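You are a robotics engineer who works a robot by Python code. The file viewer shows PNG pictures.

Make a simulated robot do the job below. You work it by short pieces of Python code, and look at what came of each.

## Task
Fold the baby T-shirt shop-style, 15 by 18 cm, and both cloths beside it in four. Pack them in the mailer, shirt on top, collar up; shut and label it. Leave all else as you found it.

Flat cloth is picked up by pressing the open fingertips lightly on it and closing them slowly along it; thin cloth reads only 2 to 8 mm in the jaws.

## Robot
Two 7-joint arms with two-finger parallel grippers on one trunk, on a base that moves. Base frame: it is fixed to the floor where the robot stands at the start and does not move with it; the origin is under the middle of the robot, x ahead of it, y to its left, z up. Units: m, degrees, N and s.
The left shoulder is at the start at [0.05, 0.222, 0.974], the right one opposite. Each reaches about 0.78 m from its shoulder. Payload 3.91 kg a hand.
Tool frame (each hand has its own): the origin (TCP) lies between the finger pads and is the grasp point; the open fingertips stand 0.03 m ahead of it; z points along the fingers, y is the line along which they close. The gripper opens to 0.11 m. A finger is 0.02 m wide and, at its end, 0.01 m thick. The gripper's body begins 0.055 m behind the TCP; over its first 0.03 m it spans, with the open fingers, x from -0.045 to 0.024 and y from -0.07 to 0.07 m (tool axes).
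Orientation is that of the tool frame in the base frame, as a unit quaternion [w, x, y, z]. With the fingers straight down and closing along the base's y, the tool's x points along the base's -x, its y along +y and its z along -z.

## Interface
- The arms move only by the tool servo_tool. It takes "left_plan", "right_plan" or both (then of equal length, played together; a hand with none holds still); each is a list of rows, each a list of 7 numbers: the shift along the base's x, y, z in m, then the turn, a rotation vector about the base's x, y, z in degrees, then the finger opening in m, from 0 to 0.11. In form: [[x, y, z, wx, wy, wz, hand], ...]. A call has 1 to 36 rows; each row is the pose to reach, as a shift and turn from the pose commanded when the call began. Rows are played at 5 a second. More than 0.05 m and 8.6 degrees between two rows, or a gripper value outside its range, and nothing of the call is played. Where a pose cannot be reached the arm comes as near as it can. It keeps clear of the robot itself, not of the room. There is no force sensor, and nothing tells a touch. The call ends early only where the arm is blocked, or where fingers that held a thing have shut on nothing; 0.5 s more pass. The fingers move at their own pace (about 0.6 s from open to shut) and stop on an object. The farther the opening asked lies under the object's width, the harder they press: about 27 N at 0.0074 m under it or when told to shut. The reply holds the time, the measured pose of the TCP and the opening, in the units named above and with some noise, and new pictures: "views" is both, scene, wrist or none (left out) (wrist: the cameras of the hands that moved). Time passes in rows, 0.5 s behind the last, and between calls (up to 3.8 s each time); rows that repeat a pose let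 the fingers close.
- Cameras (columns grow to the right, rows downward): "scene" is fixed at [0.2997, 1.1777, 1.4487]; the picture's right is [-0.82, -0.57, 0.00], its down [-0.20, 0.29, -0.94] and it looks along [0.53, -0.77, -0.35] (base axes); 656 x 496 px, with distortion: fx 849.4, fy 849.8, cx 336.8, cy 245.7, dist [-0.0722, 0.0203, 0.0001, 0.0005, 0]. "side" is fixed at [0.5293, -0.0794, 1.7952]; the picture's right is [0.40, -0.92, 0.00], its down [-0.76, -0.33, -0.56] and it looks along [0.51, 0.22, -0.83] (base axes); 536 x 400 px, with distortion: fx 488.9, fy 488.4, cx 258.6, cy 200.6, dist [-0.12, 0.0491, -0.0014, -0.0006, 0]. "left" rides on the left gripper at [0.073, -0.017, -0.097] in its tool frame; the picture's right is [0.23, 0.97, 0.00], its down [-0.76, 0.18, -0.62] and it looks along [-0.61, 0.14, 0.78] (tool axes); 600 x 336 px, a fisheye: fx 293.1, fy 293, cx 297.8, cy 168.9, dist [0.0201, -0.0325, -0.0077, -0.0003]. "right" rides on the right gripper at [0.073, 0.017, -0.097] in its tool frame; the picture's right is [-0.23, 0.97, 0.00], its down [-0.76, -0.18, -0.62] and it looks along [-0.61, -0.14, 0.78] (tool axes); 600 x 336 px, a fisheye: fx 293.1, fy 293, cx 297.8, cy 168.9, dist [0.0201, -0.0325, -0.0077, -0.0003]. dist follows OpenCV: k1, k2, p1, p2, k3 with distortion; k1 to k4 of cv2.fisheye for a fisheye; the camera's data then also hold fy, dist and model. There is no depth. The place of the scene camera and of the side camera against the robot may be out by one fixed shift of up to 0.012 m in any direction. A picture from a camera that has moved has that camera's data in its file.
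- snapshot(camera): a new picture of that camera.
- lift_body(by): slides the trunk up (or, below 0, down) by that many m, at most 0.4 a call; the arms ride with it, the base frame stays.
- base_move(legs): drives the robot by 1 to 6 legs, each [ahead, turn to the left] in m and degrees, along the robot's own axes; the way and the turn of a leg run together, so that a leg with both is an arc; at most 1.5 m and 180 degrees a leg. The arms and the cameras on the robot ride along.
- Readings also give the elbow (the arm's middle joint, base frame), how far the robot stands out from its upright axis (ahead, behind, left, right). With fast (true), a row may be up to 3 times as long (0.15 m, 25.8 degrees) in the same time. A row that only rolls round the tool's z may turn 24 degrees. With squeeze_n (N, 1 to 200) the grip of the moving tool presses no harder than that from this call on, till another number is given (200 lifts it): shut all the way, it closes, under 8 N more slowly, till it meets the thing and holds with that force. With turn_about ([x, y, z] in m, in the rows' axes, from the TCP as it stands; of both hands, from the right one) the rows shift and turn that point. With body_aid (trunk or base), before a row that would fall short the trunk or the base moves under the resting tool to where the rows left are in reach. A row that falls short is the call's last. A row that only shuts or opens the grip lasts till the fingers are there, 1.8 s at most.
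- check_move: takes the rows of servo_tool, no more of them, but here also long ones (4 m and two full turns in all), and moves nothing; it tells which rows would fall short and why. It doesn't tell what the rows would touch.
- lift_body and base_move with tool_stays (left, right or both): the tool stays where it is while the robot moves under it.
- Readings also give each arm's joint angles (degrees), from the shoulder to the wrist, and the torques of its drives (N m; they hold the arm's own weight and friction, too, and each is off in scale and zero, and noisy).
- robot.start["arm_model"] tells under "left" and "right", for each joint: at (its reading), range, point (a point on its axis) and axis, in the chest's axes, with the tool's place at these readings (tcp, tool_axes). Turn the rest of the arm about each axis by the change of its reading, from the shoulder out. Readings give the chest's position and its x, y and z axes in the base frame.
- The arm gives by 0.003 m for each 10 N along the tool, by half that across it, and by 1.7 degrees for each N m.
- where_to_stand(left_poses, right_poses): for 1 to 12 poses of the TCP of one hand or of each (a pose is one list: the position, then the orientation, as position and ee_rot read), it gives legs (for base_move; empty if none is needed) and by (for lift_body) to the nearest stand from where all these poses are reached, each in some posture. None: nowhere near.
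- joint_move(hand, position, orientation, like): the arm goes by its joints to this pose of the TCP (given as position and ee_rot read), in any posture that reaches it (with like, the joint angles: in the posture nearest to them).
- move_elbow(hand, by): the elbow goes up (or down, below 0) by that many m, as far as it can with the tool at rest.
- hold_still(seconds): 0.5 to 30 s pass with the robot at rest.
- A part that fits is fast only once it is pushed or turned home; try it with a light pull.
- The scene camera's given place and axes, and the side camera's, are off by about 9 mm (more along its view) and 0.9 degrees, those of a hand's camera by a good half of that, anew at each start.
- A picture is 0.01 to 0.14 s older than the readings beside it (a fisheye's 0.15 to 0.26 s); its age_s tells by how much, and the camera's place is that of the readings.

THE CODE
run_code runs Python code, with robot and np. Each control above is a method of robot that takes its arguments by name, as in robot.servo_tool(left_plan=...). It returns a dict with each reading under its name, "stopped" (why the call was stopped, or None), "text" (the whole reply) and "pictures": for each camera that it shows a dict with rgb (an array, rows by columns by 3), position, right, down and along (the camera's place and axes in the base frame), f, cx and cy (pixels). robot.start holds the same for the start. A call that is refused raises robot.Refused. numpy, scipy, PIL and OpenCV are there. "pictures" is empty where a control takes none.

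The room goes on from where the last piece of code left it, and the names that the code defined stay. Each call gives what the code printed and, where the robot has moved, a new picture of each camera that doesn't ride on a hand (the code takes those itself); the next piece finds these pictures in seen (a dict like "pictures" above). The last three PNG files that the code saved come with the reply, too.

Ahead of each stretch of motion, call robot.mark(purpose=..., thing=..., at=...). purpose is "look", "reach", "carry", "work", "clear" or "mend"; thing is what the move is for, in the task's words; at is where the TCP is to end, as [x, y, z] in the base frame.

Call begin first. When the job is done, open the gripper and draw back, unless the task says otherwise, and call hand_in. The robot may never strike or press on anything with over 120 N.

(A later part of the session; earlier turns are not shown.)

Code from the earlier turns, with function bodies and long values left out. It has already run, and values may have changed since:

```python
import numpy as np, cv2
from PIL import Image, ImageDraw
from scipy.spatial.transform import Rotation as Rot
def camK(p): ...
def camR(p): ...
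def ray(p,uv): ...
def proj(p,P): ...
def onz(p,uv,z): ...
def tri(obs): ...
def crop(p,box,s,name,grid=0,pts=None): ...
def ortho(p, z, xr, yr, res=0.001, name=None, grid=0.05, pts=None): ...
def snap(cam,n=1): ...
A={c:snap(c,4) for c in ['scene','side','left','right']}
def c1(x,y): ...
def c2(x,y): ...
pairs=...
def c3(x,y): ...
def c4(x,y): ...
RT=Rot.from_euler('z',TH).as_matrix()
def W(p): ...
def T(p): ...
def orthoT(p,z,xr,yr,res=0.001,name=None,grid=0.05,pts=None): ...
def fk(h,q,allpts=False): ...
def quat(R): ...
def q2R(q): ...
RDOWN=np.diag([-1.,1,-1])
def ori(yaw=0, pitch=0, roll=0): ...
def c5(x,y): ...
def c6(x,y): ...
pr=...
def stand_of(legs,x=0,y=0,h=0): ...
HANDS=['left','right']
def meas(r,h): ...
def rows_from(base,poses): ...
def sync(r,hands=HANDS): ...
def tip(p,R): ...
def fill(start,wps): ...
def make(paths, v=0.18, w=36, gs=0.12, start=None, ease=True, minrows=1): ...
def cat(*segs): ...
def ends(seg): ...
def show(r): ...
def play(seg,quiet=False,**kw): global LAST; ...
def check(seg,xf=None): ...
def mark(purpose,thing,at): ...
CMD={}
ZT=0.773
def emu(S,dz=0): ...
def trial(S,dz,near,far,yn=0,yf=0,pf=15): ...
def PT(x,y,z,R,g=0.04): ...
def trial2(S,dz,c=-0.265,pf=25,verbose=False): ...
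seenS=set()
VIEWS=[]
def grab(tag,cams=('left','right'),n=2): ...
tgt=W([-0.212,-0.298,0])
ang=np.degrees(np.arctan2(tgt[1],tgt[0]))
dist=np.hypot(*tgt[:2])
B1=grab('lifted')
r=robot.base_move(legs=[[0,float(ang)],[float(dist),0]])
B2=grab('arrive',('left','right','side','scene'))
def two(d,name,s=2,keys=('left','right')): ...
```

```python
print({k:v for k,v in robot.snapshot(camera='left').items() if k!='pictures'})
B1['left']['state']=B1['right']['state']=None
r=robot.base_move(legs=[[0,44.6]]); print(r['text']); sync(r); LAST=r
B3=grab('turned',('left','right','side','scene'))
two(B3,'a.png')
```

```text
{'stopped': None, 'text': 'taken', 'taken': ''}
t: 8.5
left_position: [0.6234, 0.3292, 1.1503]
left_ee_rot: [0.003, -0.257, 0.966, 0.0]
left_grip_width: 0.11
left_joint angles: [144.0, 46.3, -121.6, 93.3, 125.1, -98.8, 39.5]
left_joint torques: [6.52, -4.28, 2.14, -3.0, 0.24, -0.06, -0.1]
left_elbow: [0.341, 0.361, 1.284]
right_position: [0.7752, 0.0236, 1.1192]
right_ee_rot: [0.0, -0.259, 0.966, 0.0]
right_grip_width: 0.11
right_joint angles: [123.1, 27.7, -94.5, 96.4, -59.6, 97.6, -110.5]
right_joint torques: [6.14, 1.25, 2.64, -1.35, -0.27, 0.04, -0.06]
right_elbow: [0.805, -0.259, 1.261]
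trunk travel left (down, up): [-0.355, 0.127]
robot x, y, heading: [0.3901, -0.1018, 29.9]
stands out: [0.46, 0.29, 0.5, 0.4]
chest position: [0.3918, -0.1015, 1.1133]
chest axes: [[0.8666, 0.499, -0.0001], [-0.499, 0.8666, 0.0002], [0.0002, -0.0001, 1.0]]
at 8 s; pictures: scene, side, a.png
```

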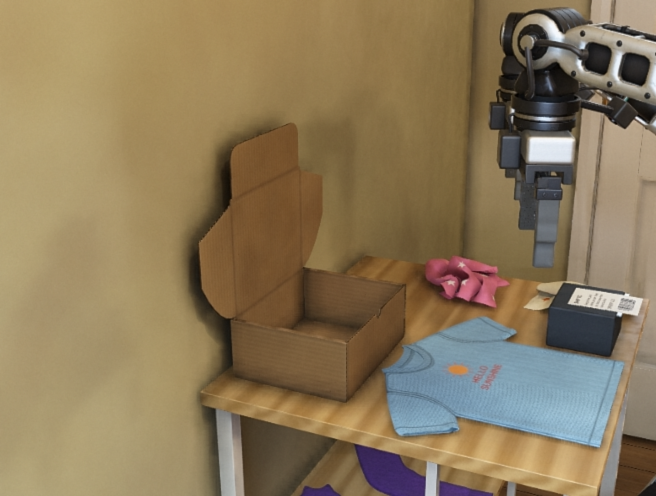

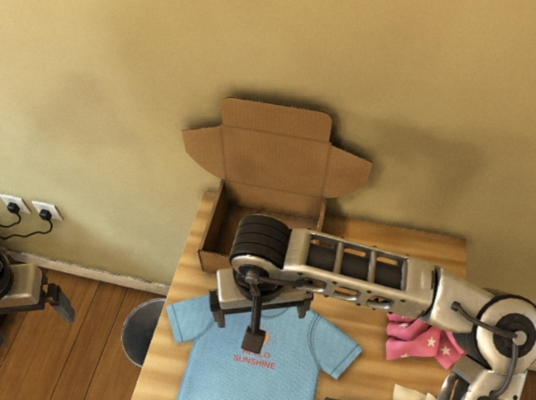

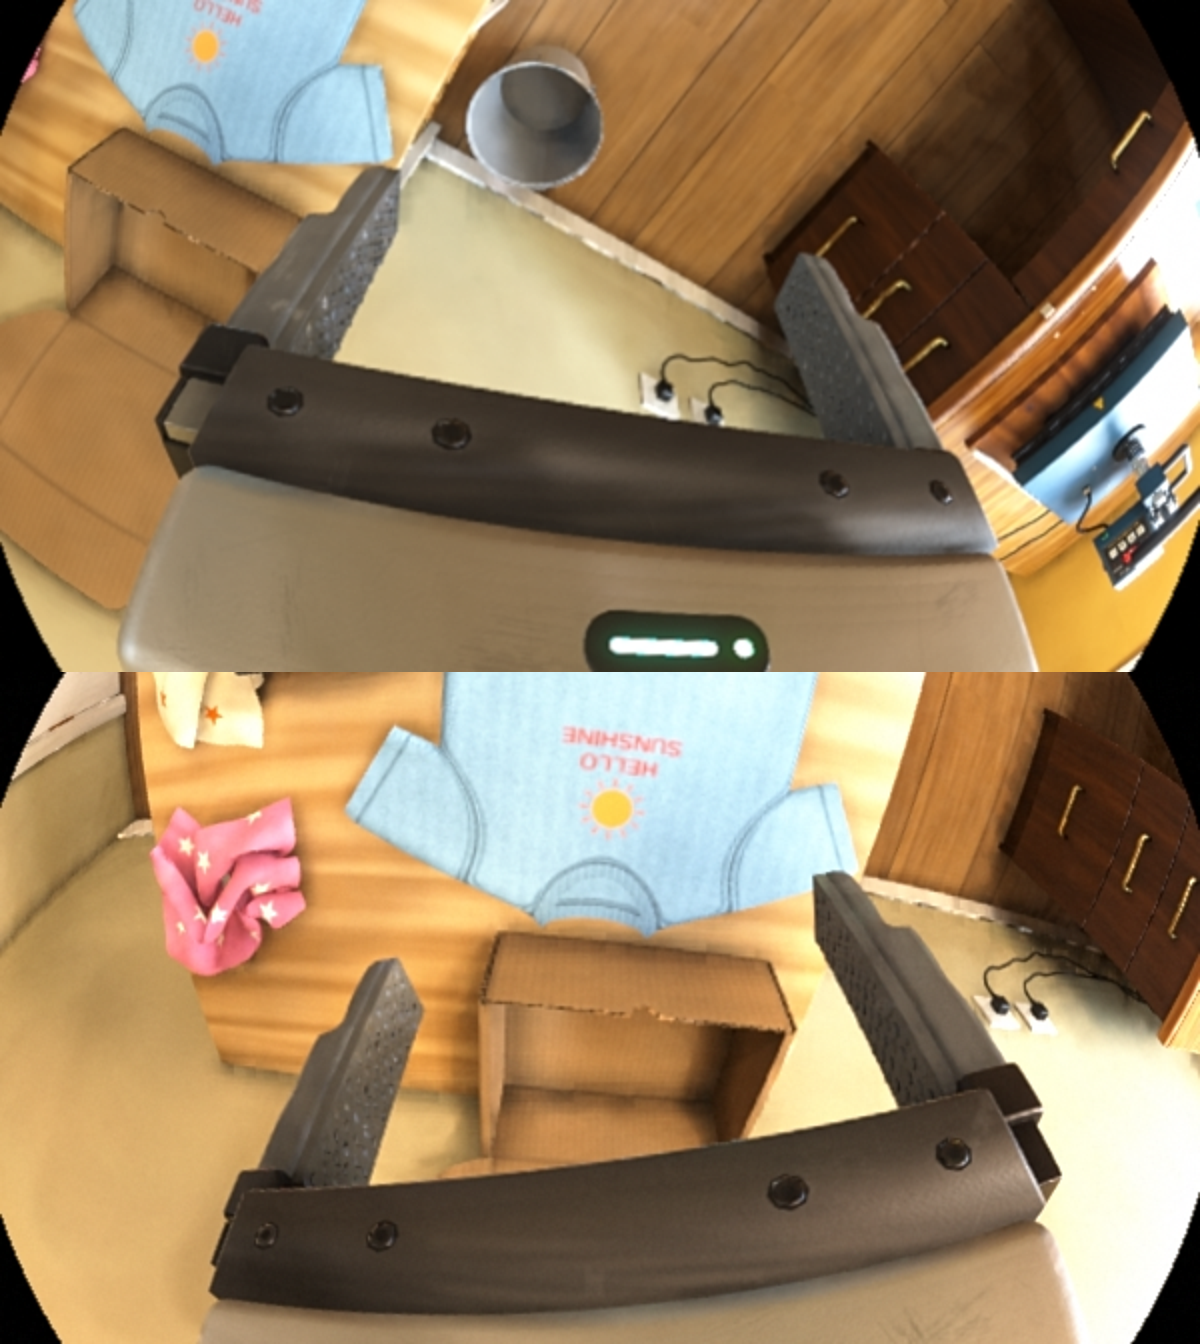

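```python
from scipy.optimize import least_squares
def h2(d,off=0): return {k:(x/2-.5,(y-off)/2-.5) for k,(x,y) in d.items()}
OBS=[]
def add(p,d):
    for k,uv in d.items(): OBS.append((p,k,np.array(uv,float)))
add(A['scene'],{k:a for k,(a,b) in {**pairs,**pr}.items() if not k.startswith('tuck')}); add(A['side'],{k:b for k,(a,b) in {**pairs,**pr}.items() if not k.startswith('tuck')})
add(A['scene'],{'hemR':c1(1333,396),'hemL':c1(1259,652),'tabNL':c1(1251,772),'labNL':c1(1373,256),'labFL':c1(1163,222),'labFR':c1(1189,173),'labNR':c1(1388,204),'tabNR':c1(1409,209)})
add(A['left'],{'hemR':c3(285,367),'hemL':c3(963,364),'tabNL':c3(1283,327),'labNL':c3(113,471),'labFL':c3(238,724),'labFR':c3(131,706),'pink':c3(315,808),'pink2':c3(178,786)})
add(A['right'],{'hemR':c4(602,594),'hemL':c4(1296,370),'tabNL':c4(1480,268)})
add(B1['left'],h2(dict(hemR=(191,193),hemL=(431,183),tabNL=(531,164),slL2=(485,348),labNL=(127,222),labNR=(83,226),labFL=(159,316),labFR=(112,313))))
add(B1['right'],h2(dict(hemR=(617,975),hemL=(895,886),tabNL=(976,847),sun=(801,1099),labNL=(576,1033),labNR=(494,1058),labFL=(623,1114),labFR=(548,1139)),672))
add(B2['left'],h2(dict(slR1=(359,95),colR=(579,147),colL=(688,129),boxNLb=(818,123),boxNLt=(860,166),boxNRb=(540,168),boxNRt=(528,214),pink=(307,100),pink2=(209,147),cream=(270,65))))
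add(B2['right'],h2(dict(sun=(1008,685),slR1=(818,817),slR2=(823,713),colR=(1003,810),colL=(1076,771),boxNRb=(984,840),boxNRt=(1041,890),boxNLb=(1141,742),pink=(757,837),pink2=(635,919),cream=(705,808),tabFR=(765,1129),tabNR=(385,712)),672))
add(B3['left'],h2(dict(sun=(205,46),slL1=(392,160),slL2=(382,65),colL=(218,166),colR=(146,128),boxNRb=(122,127),boxNRt=(68,171))))
add(B3['right'],h2(dict(sun=(611,809),slR1=(345,808),slR2=(395,726),slL2=(836,784),colR=(534,923),colL=(650,936),boxNRb=(500,932),boxNRt=(481,1001),boxNLb=(770,961),boxNLt=(796,1031),pink=(290,798),pink2=(177,807),cream=(262,747),tabFR=(220,1061)),672))
CAMS=['scene','side','left','right']
CAL={c:np.zeros(6) for c in CAMS}
def cor(p,cal=None):
    x=(cal or CAL)[p['cam']]; R=camR(p); U,_,Vt=np.linalg.svd(R); R=U@Vt
    q=dict(p); q['position']=np.array(p['position'])+R.T@x[:3]; R2=Rot.from_rotvec(x[3:]).as_matrix()@R
    q['right'],q['down'],q['along']=R2; return q
KNOWN={}
def BA(verbose=True):
    names=sorted({k for p,k,uv in OBS if k not in KNOWN}); names=[k for k in names if sum(o[1]==k for o in OBS)>1]
    X0=np.array([tri([(cor(p),uv) for p,k,uv in OBS if k==n])[0] for n in names])
    groups={}
    for p,k,uv in OBS:
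        if k in names or k in KNOWN: groups.setdefault(id(p),(p,[],[])); groups[id(p)][1].append(k); groups[id(p)][2].append(uv)
    def res(x):
        cal={c:x[6*i:6*i+6] for i,c in enumerate(CAMS)}; Pt=dict(zip(names,x[24:].reshape(-1,3))); Pt.update(KNOWN); out=[]
        for p,ks,uvs in groups.values(): out.append(((proj(cor(p,cal),[Pt[k] for k in ks])-np.array(uvs))/0.6).ravel())
        for c in CAMS: out.append(cal[c]/(np.r_[[0.009]*3,[0.012]*3] if c in('scene','side') else np.r_[[0.0035]*3,[0.007]*3]))
        return np.concatenate(out)
    s=least_squares(res,np.r_[np.concatenate([CAL[c] for c in CAMS]),X0.ravel()],loss='soft_l1',x_scale=0.01)
    cov=np.linalg.inv(s.jac.T@s.jac); sd=np.sqrt(np.diag(cov))
    for i,c in enumerate(CAMS):
        CAL[c]=s.x[6*i:6*i+6]; print(c,(CAL[c][:3]*1000).round(1),np.degrees(CAL[c][3:]).round(2),'sd',(sd[6*i:6*i+3]*1000).round(1))
    Pt=dict(zip(names,s.x[24:].reshape(-1,3))); print('rms px',np.sqrt(np.mean(s.fun[:-24]**2))*0.6)
    if verbose:
        for i,k in enumerate(names): print(k,T(Pt[k]),(sd[24+3*i:27+3*i]*1000).round(1))
    for p,k,uv in OBS:
        P=KNOWN.get(k,Pt.get(k))
        if P is not None:
            e=proj(cor(p),P)[0]-uv
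            if np.hypot(*e)>1.6: print('  out',p['cam'],p['tag'],k,e)
    return Pt
PTS=BA()
crop(B3['scene'],(480,100,656,290),6,'a.png',grid=20)
crop(B2['scene'],(400,60,520,190),8,'b.png',grid=20)
crop(B3['right'],(140,60,480,240),4,'c.png',grid=20)
```

```text
scene [-0.7 14.3 23.1] [-0.46  0.02 -0.3 ] sd [4.9 5.5 2.9]
side [6.3 3.9 2.3] [-0.28  0.24 -0.72] sd [6.2 6.3 3.6]
left [-1.1  4.4 -2.5] [ 0.33 -0.43 -0.3 ] sd [1.8 2.8 2.8]
right [-0.6 -6.5 -1. ] [0.5  0.15 0.22] sd [1.6 3.  2.6]
rms px 0.5420472054760646
boxNLb [ 0.386  -0.0612  0.7743] [1.7 1.8 3.6]
boxNLt [ 0.386  -0.0622  0.8729] [1.8 1.8 3.5]
boxNRb [ 0.3854 -0.3091  0.7748] [1.8 1.7 3.8]
boxNRt [ 0.3848 -0.3094  0.8723] [1.8 1.6 3.5]
colL [ 0.3744 -0.1766  0.7746] [1.6 1.6 3.6]
colR [ 0.3745 -0.2758  0.7723] [1.8 2.2 3.8]
cream [ 0.2221 -0.5174  0.7735] [1.5 1.5 3.6]
flapLB [0.5793 0.0162 0.9565] [2.6 2.4 3.8]
flapLT [0.5796 0.0159 1.0262] [2.7 2.5 3.8]
flapRB [ 0.5772 -0.3866  0.9551] [2.6 2.5 3.8]
flapRT [ 0.5781 -0.3884  1.0242] [2.7 2.5 3.8]
hemL [ 0.0188 -0.0899  0.7745] [1.6 1.5 3.5]
hemR [ 0.0175 -0.3584  0.776 ] [1.6 1.9 3.5]
hingeL [ 0.5774 -0.0709  0.8738] [2.5 2.3 3.8]
hingeR [ 0.5775 -0.3005  0.8757] [2.5 2.4 3.8]
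labFL [ 0.1236 -0.3964  0.8465] [1.8 2.3 3.6]
labFR [ 0.1231 -0.4757  0.8477] [2.  2.6 3.9]
labNL [ 0.0087 -0.3933  0.8476] [1.6 2.1 3.5]
labNR [ 0.0084 -0.4713  0.8472] [1.6 2.4 3.7]
lidTL [ 0.5793 -0.0746  1.0632] [2.8 2.5 3.7]
lidTR [ 0.5782 -0.2972  1.0629] [2.8 2.5 3.7]
pink [ 0.2683 -0.495   0.7732] [1.4 1.6 3.6]
pink2 [ 0.2724 -0.6205  0.7747] [1.6 1.9 3.8]
slL1 [ 0.2807 -0.0075  0.775 ] [1.9 1.8 3.8]
slL2 [ 0.2078 -0.0527  0.7756] [1.5 1.5 3.5]
slR1 [ 0.2787 -0.4428  0.7754] [1.6 1.5 3.6]
slR2 [ 0.2061 -0.3973  0.7772] [1.4 1.4 3.7]
sun [ 0.2618 -0.2261  0.7752] [1.4 1.5 3.5]
tabFL [ 0.6047 -0.0001  0.7728] [2.6 2.4 4. ]
tabFR [ 0.602  -0.6621  0.7718] [3.  3.  4.2]
tabNL [0.0074 0.0011 0.7706] [1.6 1.5 3.5]
tabNR [ 0.0054 -0.6606  0.7697] [1.5 1.8 3.9]
  out side start colR [1.5916 0.962 ]
  out left lifted tabNL [-0.0582  3.7936]
  out left arrive colR [-2.3193 -0.1295]
  out right arrive colR [0.8611 1.5222]
  out right arrive boxNLb [-1.9147 -0.0499]
  out right turned colR [1.6654 0.223 ]
at 8 s; pictures: a.png, b.png, c.png
```

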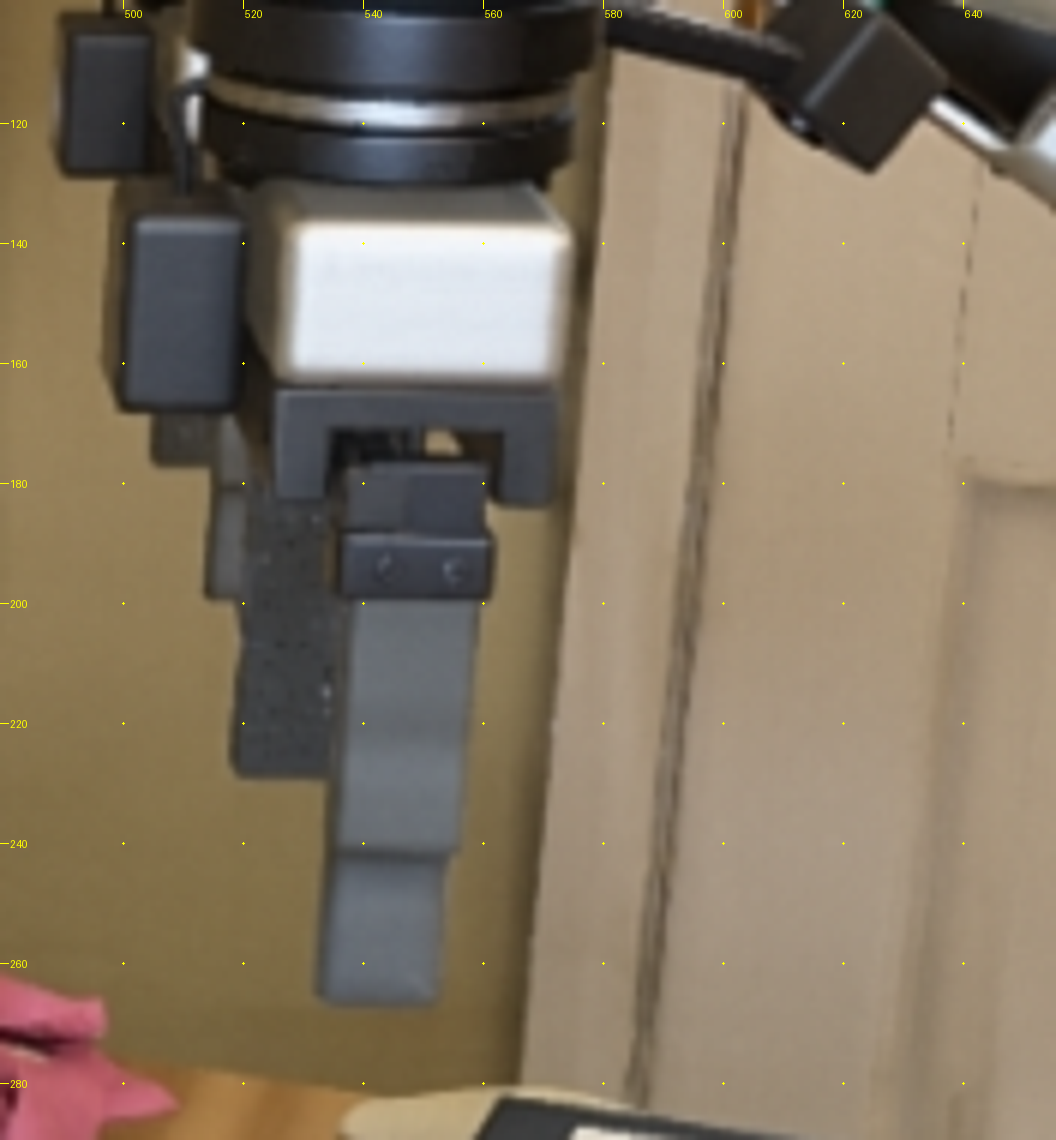

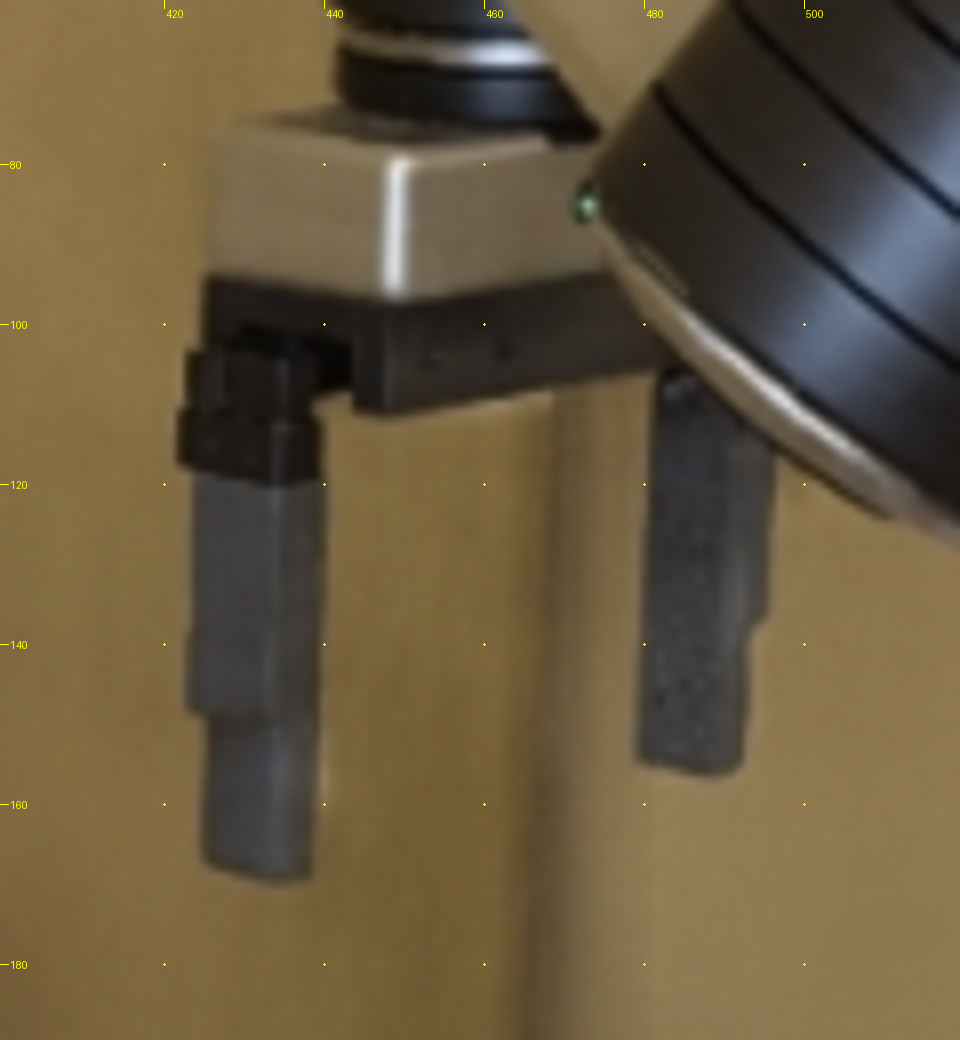

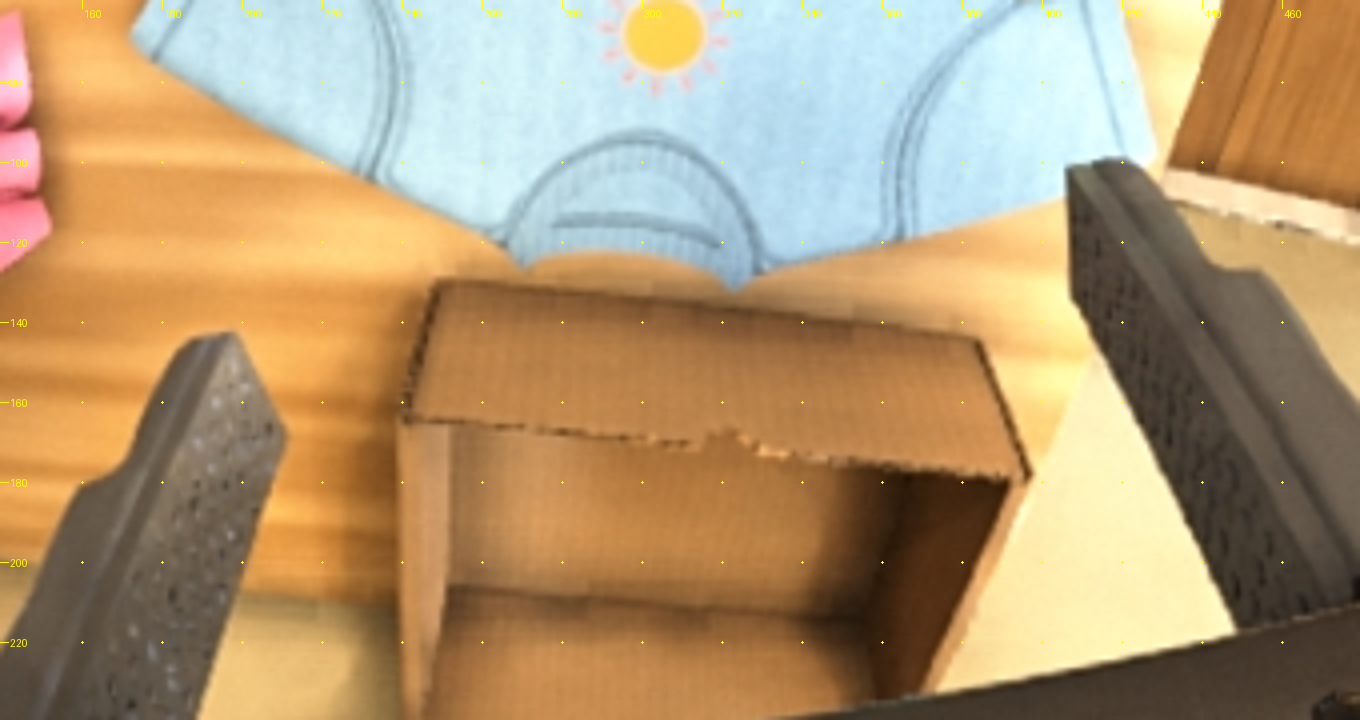

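```python
def toolpt(pos,q,v): return np.array(pos)+q2R(q)@np.array(v)
L2=([0.8585,0.0446,1.1507],[0.003,0.127,0.992,-0.001]); L3=([0.6234,0.3292,1.1503],[0.003,-0.257,0.966,0.0]); R3=([0.7752,0.0236,1.1192],[0.0,-0.259,0.966,0.0])
def known(p,pose,v,uv):
    k='K%d'%len(KNOWN); KNOWN[k]=toolpt(*pose,v); OBS.append((p,k,np.array(uv,float))); print(p['cam'],v,uv,proj(cor(p),KNOWN[k])[0].round(1))
for v,uv in [((0.01,0.055,0.03),(406.25,101.5)),((-0.01,0.055,0.03),(407.25,134)),((0.01,-0.055,0.03),(198,142.5)),((-0.01,-0.055,0.03),(211.5,168))]: known(B3['right'],R3,v,uv)
for v,uv in [((0.01,-0.055,0.03),(199.7,84.9)),((0.01,0.055,0.03),(400,126.5)),((-0.01,0.055,0.03),(387.5,151))]: known(B3['left'],L3,v,uv)
for v,uv in [((0,0.065,0.03),(542.5,267)),((-0.01,-0.055,0.03),(518.5,229))]: known(B3['scene'],L3,v,uv)
for v,uv in [((-0.01,0.065,0.03),(424.9,167.75)),((0.01,0.065,0.03),(435.1,170.2)),((-0.01,-0.055,0.03),(479.25,154.75)),((0.01,-0.055,0.03),(489.5,156.75))]: known(B2['scene'],L2,v,uv)
PTS=BA()
```

```text
right (0.01, 0.055, 0.03) (406.25, 101.5) [406.4 101.9]
right (-0.01, 0.055, 0.03) (407.25, 134) [407.3 136. ]
right (0.01, -0.055, 0.03) (198, 142.5) [194.1 144. ]
right (-0.01, -0.055, 0.03) (211.5, 168) [208.7 172.3]
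left (0.01, -0.055, 0.03) (199.7, 84.9) [194.1  84. ]
left (0.01, 0.055, 0.03) (400, 126.5) [400.9 126.7]
left (-0.01, 0.055, 0.03) (387.5, 151) [386.9 155.5]
scene (0, 0.065, 0.03) (542.5, 267) [545.5 261.4]
scene (-0.01, -0.055, 0.03) (518.5, 229) [521.3 223.7]
scene (-0.01, 0.065, 0.03) (424.9, 167.75) [425.7 163.5]
scene (0.01, 0.065, 0.03) (435.1, 170.2) [435.8 166.2]
scene (-0.01, -0.055, 0.03) (479.25, 154.75) [479.5 150.6]
scene (0.01, -0.055, 0.03) (489.5, 156.75) [489.6 153. ]
scene [ 3.4  5.8 18.1] [-0.31  0.18 -0.31] sd [1.7 1.7 2. ]
side [ 6.6  3.6 -3. ] [-0.38  0.24 -0.72] sd [6.2 5.9 2.2]
left [-2.9  4.8 -7.1] [ 0.57 -0.55 -0.34] sd [0.4 0.5 0.6]
right [-1.9 -5.6 -4.3] [0.66 0.08 0.17] sd [0.4 0.4 0.5]
rms px 0.5759252392093249
boxNLb [ 0.3854 -0.0617  0.7788] [0.9 1.  1.2]
boxNLt [ 0.3851 -0.0629  0.8776] [0.9 0.9 1.1]
boxNRb [ 0.385  -0.3095  0.7789] [1.2 1.  1.8]
boxNRt [ 0.3843 -0.31    0.8766] [1.1 0.8 1.1]
colL [ 0.3739 -0.1771  0.779 ] [0.9 0.9 1.2]
colR [ 0.3739 -0.2761  0.7767] [1.4 1.9 1.8]
cream [ 0.2217 -0.5178  0.7775] [1.  0.9 1.5]
flapLB [0.579  0.016  0.9618] [1.6 1.5 1.4]
flapLT [0.5792 0.0158 1.0317] [1.6 1.5 1.3]
flapRB [ 0.5775 -0.3872  0.9594] [1.7 1.6 1.6]
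flapRT [ 0.5782 -0.389   1.0287] [1.7 1.7 1.5]
hemL [ 0.0174 -0.0907  0.7794] [0.9 0.8 1.1]
hemR [ 0.0164 -0.3587  0.7806] [1.1 1.  1.3]
hingeL [ 0.5774 -0.071   0.8786] [1.6 1.5 1.5]
hingeR [ 0.5778 -0.3009  0.8801] [1.7 1.6 1.6]
labFL [ 0.1226 -0.3968  0.8512] [1.3 1.4 1.3]
labFR [ 0.1223 -0.4761  0.852 ] [1.6 1.7 1.8]
labNL [ 0.0075 -0.3935  0.8523] [1.1 1.3 1.2]
labNR [ 0.0074 -0.4713  0.8518] [1.3 1.7 1.6]
lidTL [ 0.579  -0.0749  1.0687] [1.7 1.6 1.3]
lidTR [ 0.5781 -0.2976  1.0679] [1.6 1.7 1.4]
pink [ 0.2678 -0.4954  0.7773] [1.  1.  1.4]
pink2 [ 0.272  -0.6211  0.7784] [1.2 1.3 1.7]
slL1 [ 0.2799 -0.0079  0.7798] [1.6 1.4 1.8]
slL2 [ 0.2071 -0.0535  0.7803] [1.  0.9 1.1]
slR1 [ 0.2782 -0.4432  0.7795] [1.1 0.9 1.4]
slR2 [ 0.2055 -0.3978  0.7814] [0.9 1.  1.6]
sun [ 0.2612 -0.2266  0.7796] [0.8 0.9 1.1]
tabFL [ 0.6049 -0.      0.7772] [1.9 1.7 1.8]
tabFR [ 0.6033 -0.6635  0.7746] [2.5 2.2 2.4]
tabNL [0.0057 0.0002 0.7757] [0.8 0.8 1. ]
tabNR [ 0.005  -0.6605  0.7739] [1.  1.4 2. ]
  out side start colR [1.5242 1.0663]
  out left lifted tabNL [-0.2017  3.3238]
  out left arrive colR [-2.1444 -0.0674]
  out left arrive boxNRt [0.475  1.8288]
  out right arrive colR [0.9558 1.5661]
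  out right arrive boxNLb [-1.7993  0.0448]
  out right turned colR [1.8135 0.189 ]
  out right turned K3 [0.6298 2.0147]
  out left turned K6 [-0.7733  3.0746]
at 8 s; pictures: none, as the robot has not moved
```

```python
ZT=0.776
def o2(yaw=0,tilt=0,side=0):
    # tilt about the closing axis (fingers lean away from the camera side), side about the tool's x (fingers lean to the tool's +y)
    return Rot.from_euler('z',yaw,degrees=True).as_matrix()@Rot.from_euler('x',side,degrees=True).as_matrix()@Rot.from_euler('y',-tilt,degrees=True).as_matrix()@RDOWN
def G(x,y,h,R,g):
    # pose whose fingertip centre is over x,y and whose lowest fingertip edge is h over the table
    low=abs(0.01*R[2,0])+abs((g/2+0.01)*R[2,1])
    return (tip([x,y,ZT+h+low],R),R,g)
RL=o2(0); RR=o2(10,15)
pl=(0.033,-0.114); prr=(0.286,-0.041)
s1=make({'left':[G(0.05,-0.07,0.16,o2(5),0.06),G(*pl,0.035,RL,0.04)],'right':[G(0.27,-0.09,0.16,o2(12,12),0.06),G(*prr,0.035,RR,0.04)]},v=0.2)
rest=make({'left':[G(*pl,0,RL,0.04),G(0.033,-0.075,0.17,RL,0),G(0.033,-0.05,0.36,RL,0),G(0.033,-0.2,0.19,RL,0),G(0.033,-0.345,0.04,RL,0),G(0.033,-0.3,0.02,RL,0)],
           'right':[G(*prr,0,RR,0.04),G(0.286,-0.045,0.23,o2(10,20,10),0),G(0.286,-0.05,0.43,o2(10,25,20),0),G(0.286,-0.2,0.26,o2(10,20,10),0),G(0.286,-0.345,0.11,RR,0),G(0.286,-0.23,0.02,RR,0)]},start=ends(s1))
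print(check(cat(s1,rest))['text'])
```

```text
every row is in reach
at 8 s; pictures: scene, side
```

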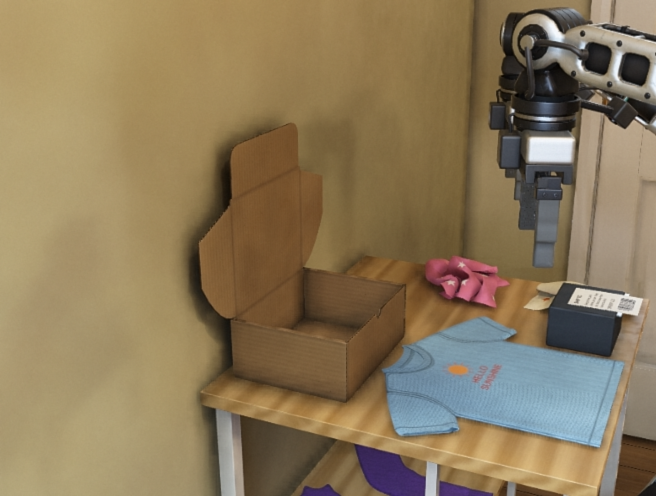

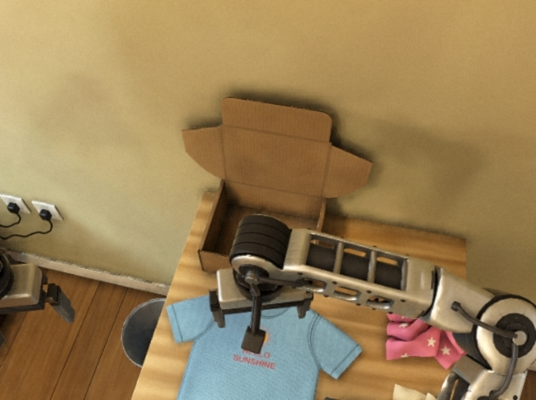

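```python
mark('reach','baby T-shirt',G(*pl,0,RL,0.04)[0])
r=play(s1)
C1=grab('pre1',('left','right'))
def fingers(pose,g=None):
    p,R,gg=pose; g=gg if g is None else g
    return [[p+R@np.array([sx*0.01,s*(g/2+t),0.03]) for sx,t in [(1,0),(-1,0),(-1,0.01),(1,0.01)]] for s in (1,-1)]
def overlay(p,polys,s=2,col=(255,0,0),box=None):
    q=cor(p); im=Image.fromarray(p['rgb']); box=box or (0,0,im.width,im.height); im=im.crop(box); im=im.resize((int(im.width*s),int(im.height*s)),Image.BICUBIC); d=ImageDraw.Draw(im)
    for poly in polys:
        uv=(proj(q,W(poly))-box[:2]+.5)*s
        if len(uv)==1: d.ellipse([uv[0,0]-3,uv[0,1]-3,uv[0,0]+3,uv[0,1]+3],outline=col)
        else: d.line([tuple(x) for x in uv]+[tuple(uv[0])],fill=col)
    return im
def stack(ims,name,horiz=False):
    if horiz:
        o=Image.new('RGB',(sum(i.width for i in ims),max(i.height for i in ims))); x=0
        for i in ims: o.paste(i,(x,0)); x+=i.width
    else:
        o=Image.new('RGB',(max(i.width for i in ims),sum(i.height for i in ims))); y=0
        for i in ims: o.paste(i,(0,y)); y+=i.height
    o.save(name)
stack([overlay(C1['left'],fingers(G(*pl,0.004,RL,0.04))+fingers(CMD['left'])+[[T(PTS['hemL'])],[T(PTS['tabNL'])]],3,box=(100,0,560,220)),overlay(C1['right'],fingers(G(*prr,0.004,RR,0.04))+fingers(CMD['right'])+[[T(PTS['slL1'])],[T(PTS['slL2'])],[T(PTS['colL'])]],3,box=(100,0,560,240))],'a.png')
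```

```text
left tcp [ 0.0323 -0.1139  0.841 ] tip [ 0.0321 -0.1139  0.811 ] err mm [-0.7  0.1 -0. ] 0.4deg grip 0.0399 q [109.7, 23.7, -128.5, 129.5, 85.7, -55.6, 80.9] tau [7.4, -0.19, 1.87, -0.02, 0.24, 0.01, -0.12]
right tcp [ 0.278  -0.042   0.8424] tip [ 0.2856 -0.0406  0.8134] err mm [-0.3  0.3 -0.2] 0.3deg grip 0.0399 q [90.2, -12.0, -113.3, 49.2, -89.0, 67.6, -106.4] tau [9.12, 1.37, 2.01, -0.57, -0.58, -0.08, 0.01]
t 11.1 stopped None chest [-0.2091 -0.2994  1.1132]
at 11 s; pictures: scene, side, a.png
```

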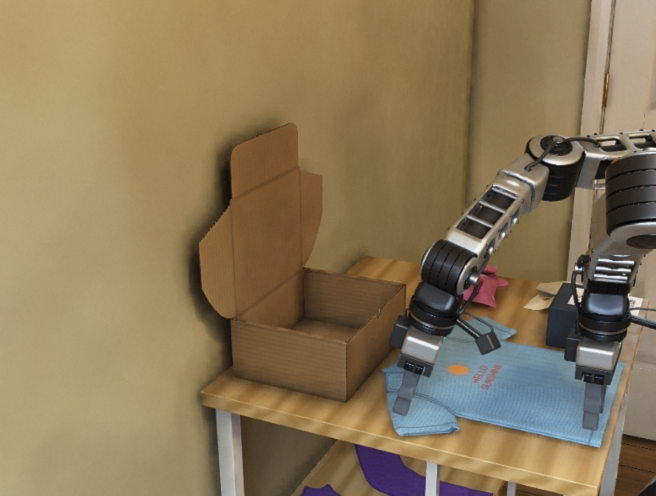

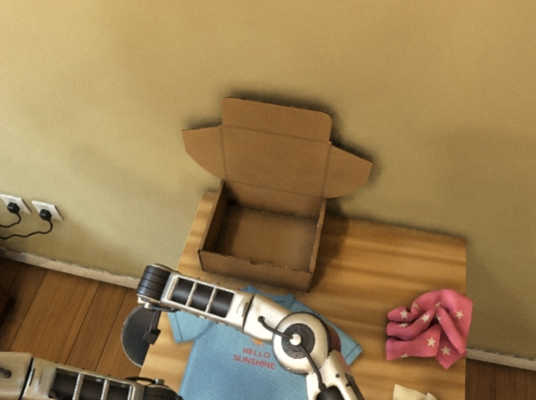

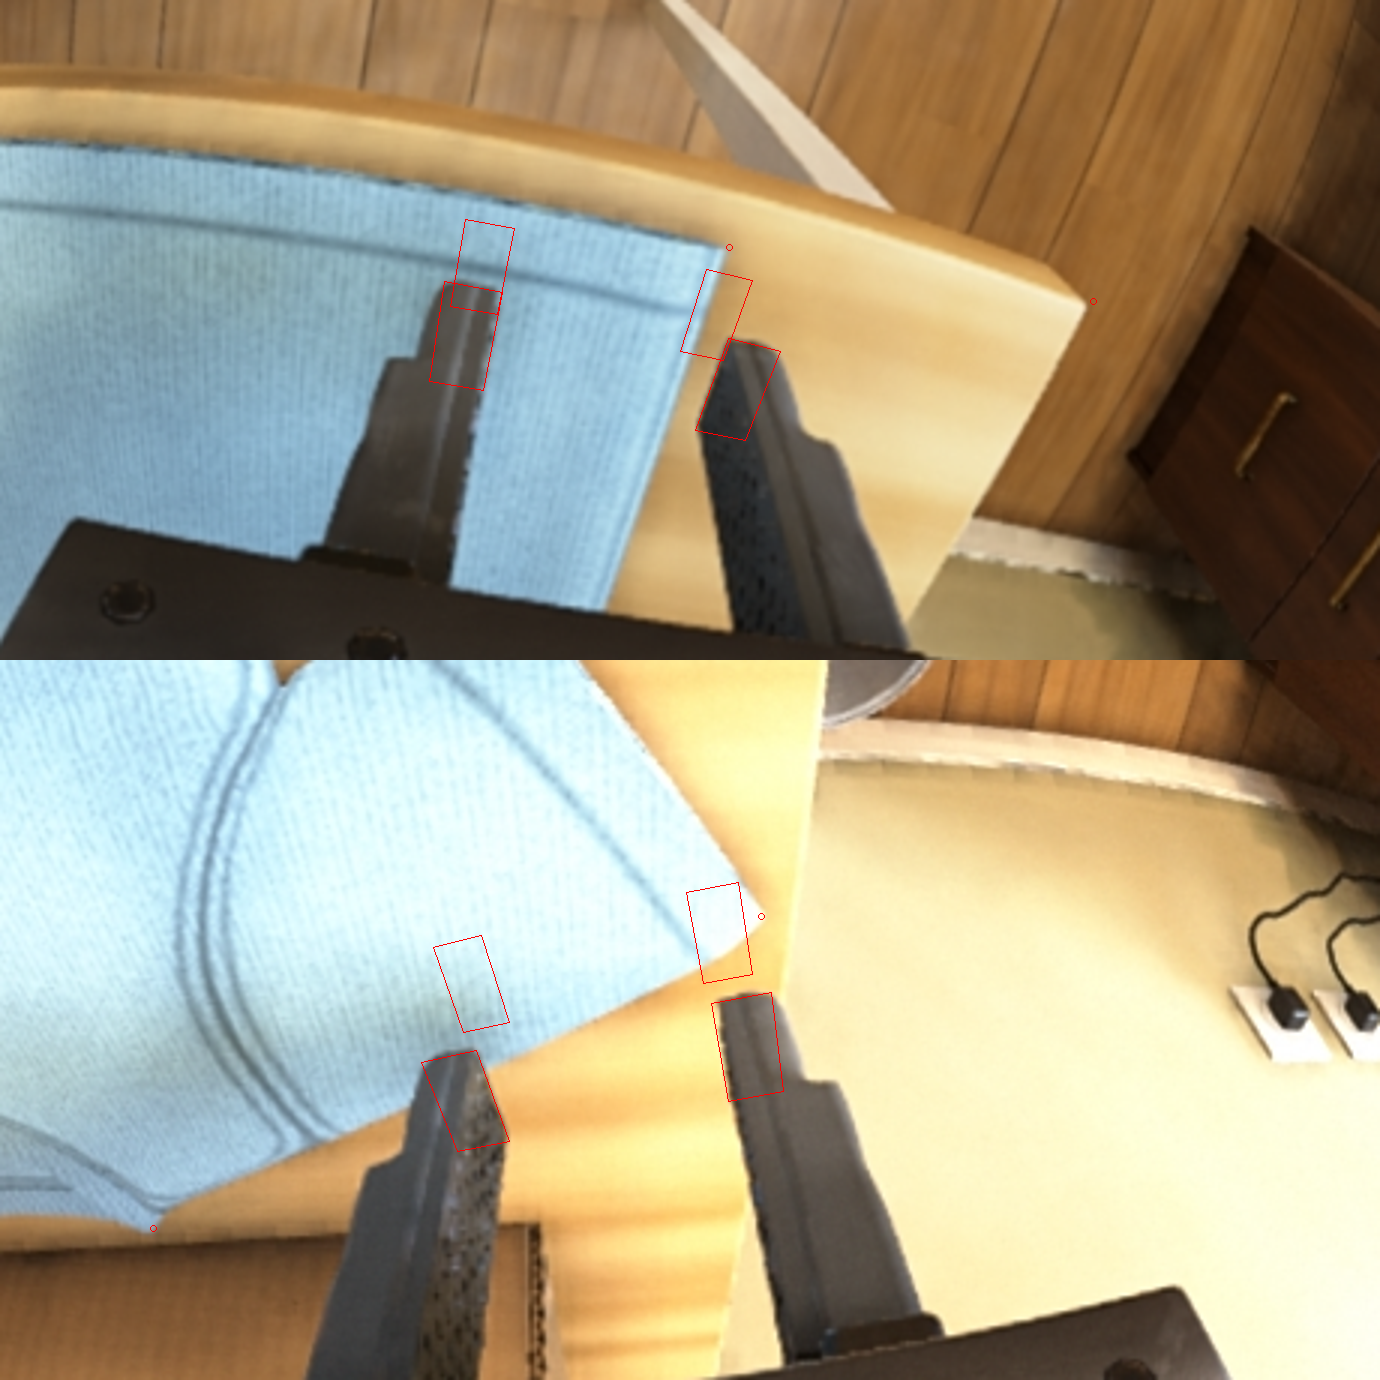

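```python
add(C1['left'],dict(hemL=(341.5,81.8),tabNL=(462.2,101.8))); add(C1['right'],dict(slL1=(354.5,83.8),colL=(149.5,190.5)))
PTS=BA(False); print({k:T(PTS[k]) for k in ['hemL','tabNL','slL1','colL','sun']})
pl=(0.033,-0.116); prr=(0.284,-0.042)
r=play(make({'left':[G(*pl,0.005,RL,0.04)],'right':[G(*prr,0.005,RR,0.04)]},v=0.06))
r=play(make({'left':[G(*pl,0.001,RL,0.04)],'right':[G(*prr,0.001,RR,0.04)]},v=0.03))
```

```text
scene [ 3.1  6.3 19. ] [-0.34  0.16 -0.35] sd [1.7 1.6 1.9]
side [ 7.4  3.5 -3.3] [-0.39  0.28 -0.73] sd [6.2 5.9 2.1]
left [-2.8  4.7 -7.4] [ 0.6  -0.53 -0.33] sd [0.4 0.4 0.6]
right [-1.8 -5.7 -4.1] [0.67 0.11 0.15] sd [0.3 0.4 0.5]
rms px 0.5876688484408639
  out side start colR [1.5739 1.0556]
  out left lifted tabNL [-0.2906  3.7344]
  out left arrive colR [-2.2214 -0.0467]
  out left arrive boxNRt [0.3761 1.8573]
  out right arrive colR [1.0879 1.487 ]
  out right arrive boxNLb [-1.6486 -0.0355]
  out left turned slL1 [ 1.6009 -0.929 ]
  out right turned colR [1.7734 0.1873]
  out right turned K3 [0.6023 2.0405]
  out left turned K6 [-0.9552  3.0981]
{'hemL': array([ 0.0176, -0.0912,  0.7791]), 'tabNL': array([ 0.0068, -0.0001,  0.7752]), 'slL1': array([ 0.279 , -0.0074,  0.7801]), 'colL': array([ 0.3737, -0.1776,  0.7803]), 'sun': array([ 0.2613, -0.2269,  0.7797])}
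left tcp [ 0.0333 -0.1157  0.8135] tip [ 0.0333 -0.1157  0.7835] err mm [0.3 0.3 2.5] 0.2deg grip 0.0398 q [102.9, 23.9, -127.9, 127.3, 79.4, -57.1, 82.6] tau [5.56, -0.79, 0.94, 0.17, 0.16, 0.18, -0.07]
right tcp [ 0.2765 -0.0434  0.8141] tip [ 0.2841 -0.0419  0.7851] err mm [ 0.1 -0.   1.5] 0.3deg grip 0.0399 q [87.0, -12.8, -114.9, 47.4, -90.5, 65.2, -106.1] tau [8.28, 0.8, 1.72, -0.34, -0.28, 0.02, -0.06]
t 12.1 stopped None chest [-0.2096 -0.2995  1.1128]
left tcp [ 0.0333 -0.1159  0.8131] tip [ 0.0334 -0.1161  0.7831] err mm [0.3 0.1 6.1] 0.5deg grip 0.0394 q [102.7, 24.3, -128.0, 127.4, 78.7, -56.6, 82.5] tau [3.75, -1.09, -0.18, -0.48, 0.22, 0.27, -0.12]
right tcp [ 0.2765 -0.0434  0.8136] tip [ 0.2842 -0.0418  0.7847] err mm [ 0.1 -0.   5. ] 0.4deg grip 0.0401 q [86.8, -12.9, -115.0, 47.1, -90.6, 65.0, -106.3] tau [5.97, 0.59, 0.88, 0.23, -0.04, -0.03, -0.11]
t 12.9 stopped None chest [-0.2103 -0.2999  1.1129]
at 13 s; pictures: scene, side
```

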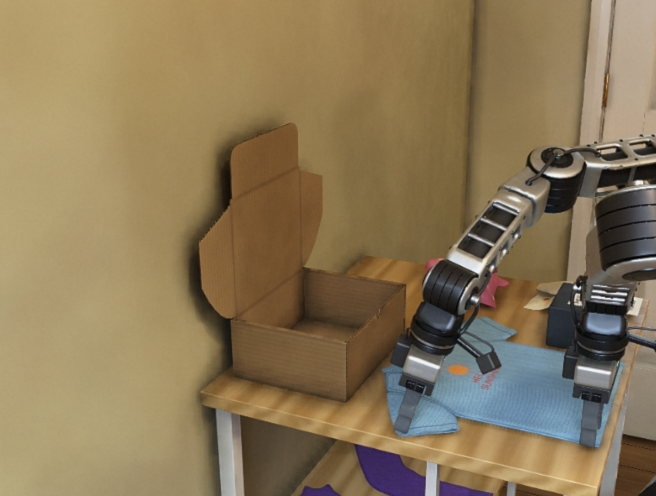

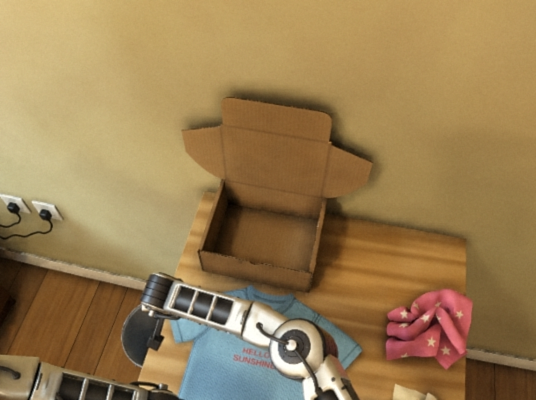

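```python
def closing(poses,gs=(0.034,0.028,0.021,0.014,0.007,0.0,0.0)):
    return {h:[(p[0],p[1],g) for g in gs] for h,p in poses.items()}
mark('work','baby T-shirt',G(*pl,0.0055,RL,0.04)[0])
r=play(closing({'left':G(*pl,0.0055,RL,0.04),'right':G(*prr,0.0045,RR,0.04)},(0.04,0.034,0.028,0.021,0.014,0.007,0.0,0.0)))
C2=grab('pinch1',('left','right','scene'))
stack([overlay(C2['left'],[],3,box=(100,0,560,220)),overlay(C2['right'],[],3,box=(100,0,560,220))],'a.png')
crop(C2['scene'],(370,340,640,470),5,'b.png')
```

```text
left tcp [ 0.0331 -0.1164  0.8136] tip [ 0.0333 -0.1165  0.7836] err mm [ 0.1 -0.4  2.1] 0.6deg grip 0.0065 q [102.8, 24.2, -127.8, 127.7, 78.6, -57.0, 83.4] tau [6.36, -0.92, 0.96, 0.16, 0.23, -0.1, -0.12]
right tcp [ 0.276  -0.0424  0.814 ] tip [ 0.2839 -0.041   0.7851] err mm [-0.3  1.   1.9] 0.4deg grip 0.0036 q [87.0, -13.3, -115.1, 47.0, -90.7, 65.4, -106.0] tau [7.25, 0.4, 1.55, -0.24, -0.3, 0.0, 0.0]
t 20.6 stopped None chest [-0.2096 -0.2996  1.1126]
at 21 s; pictures: scene, side, a.png, b.png
```

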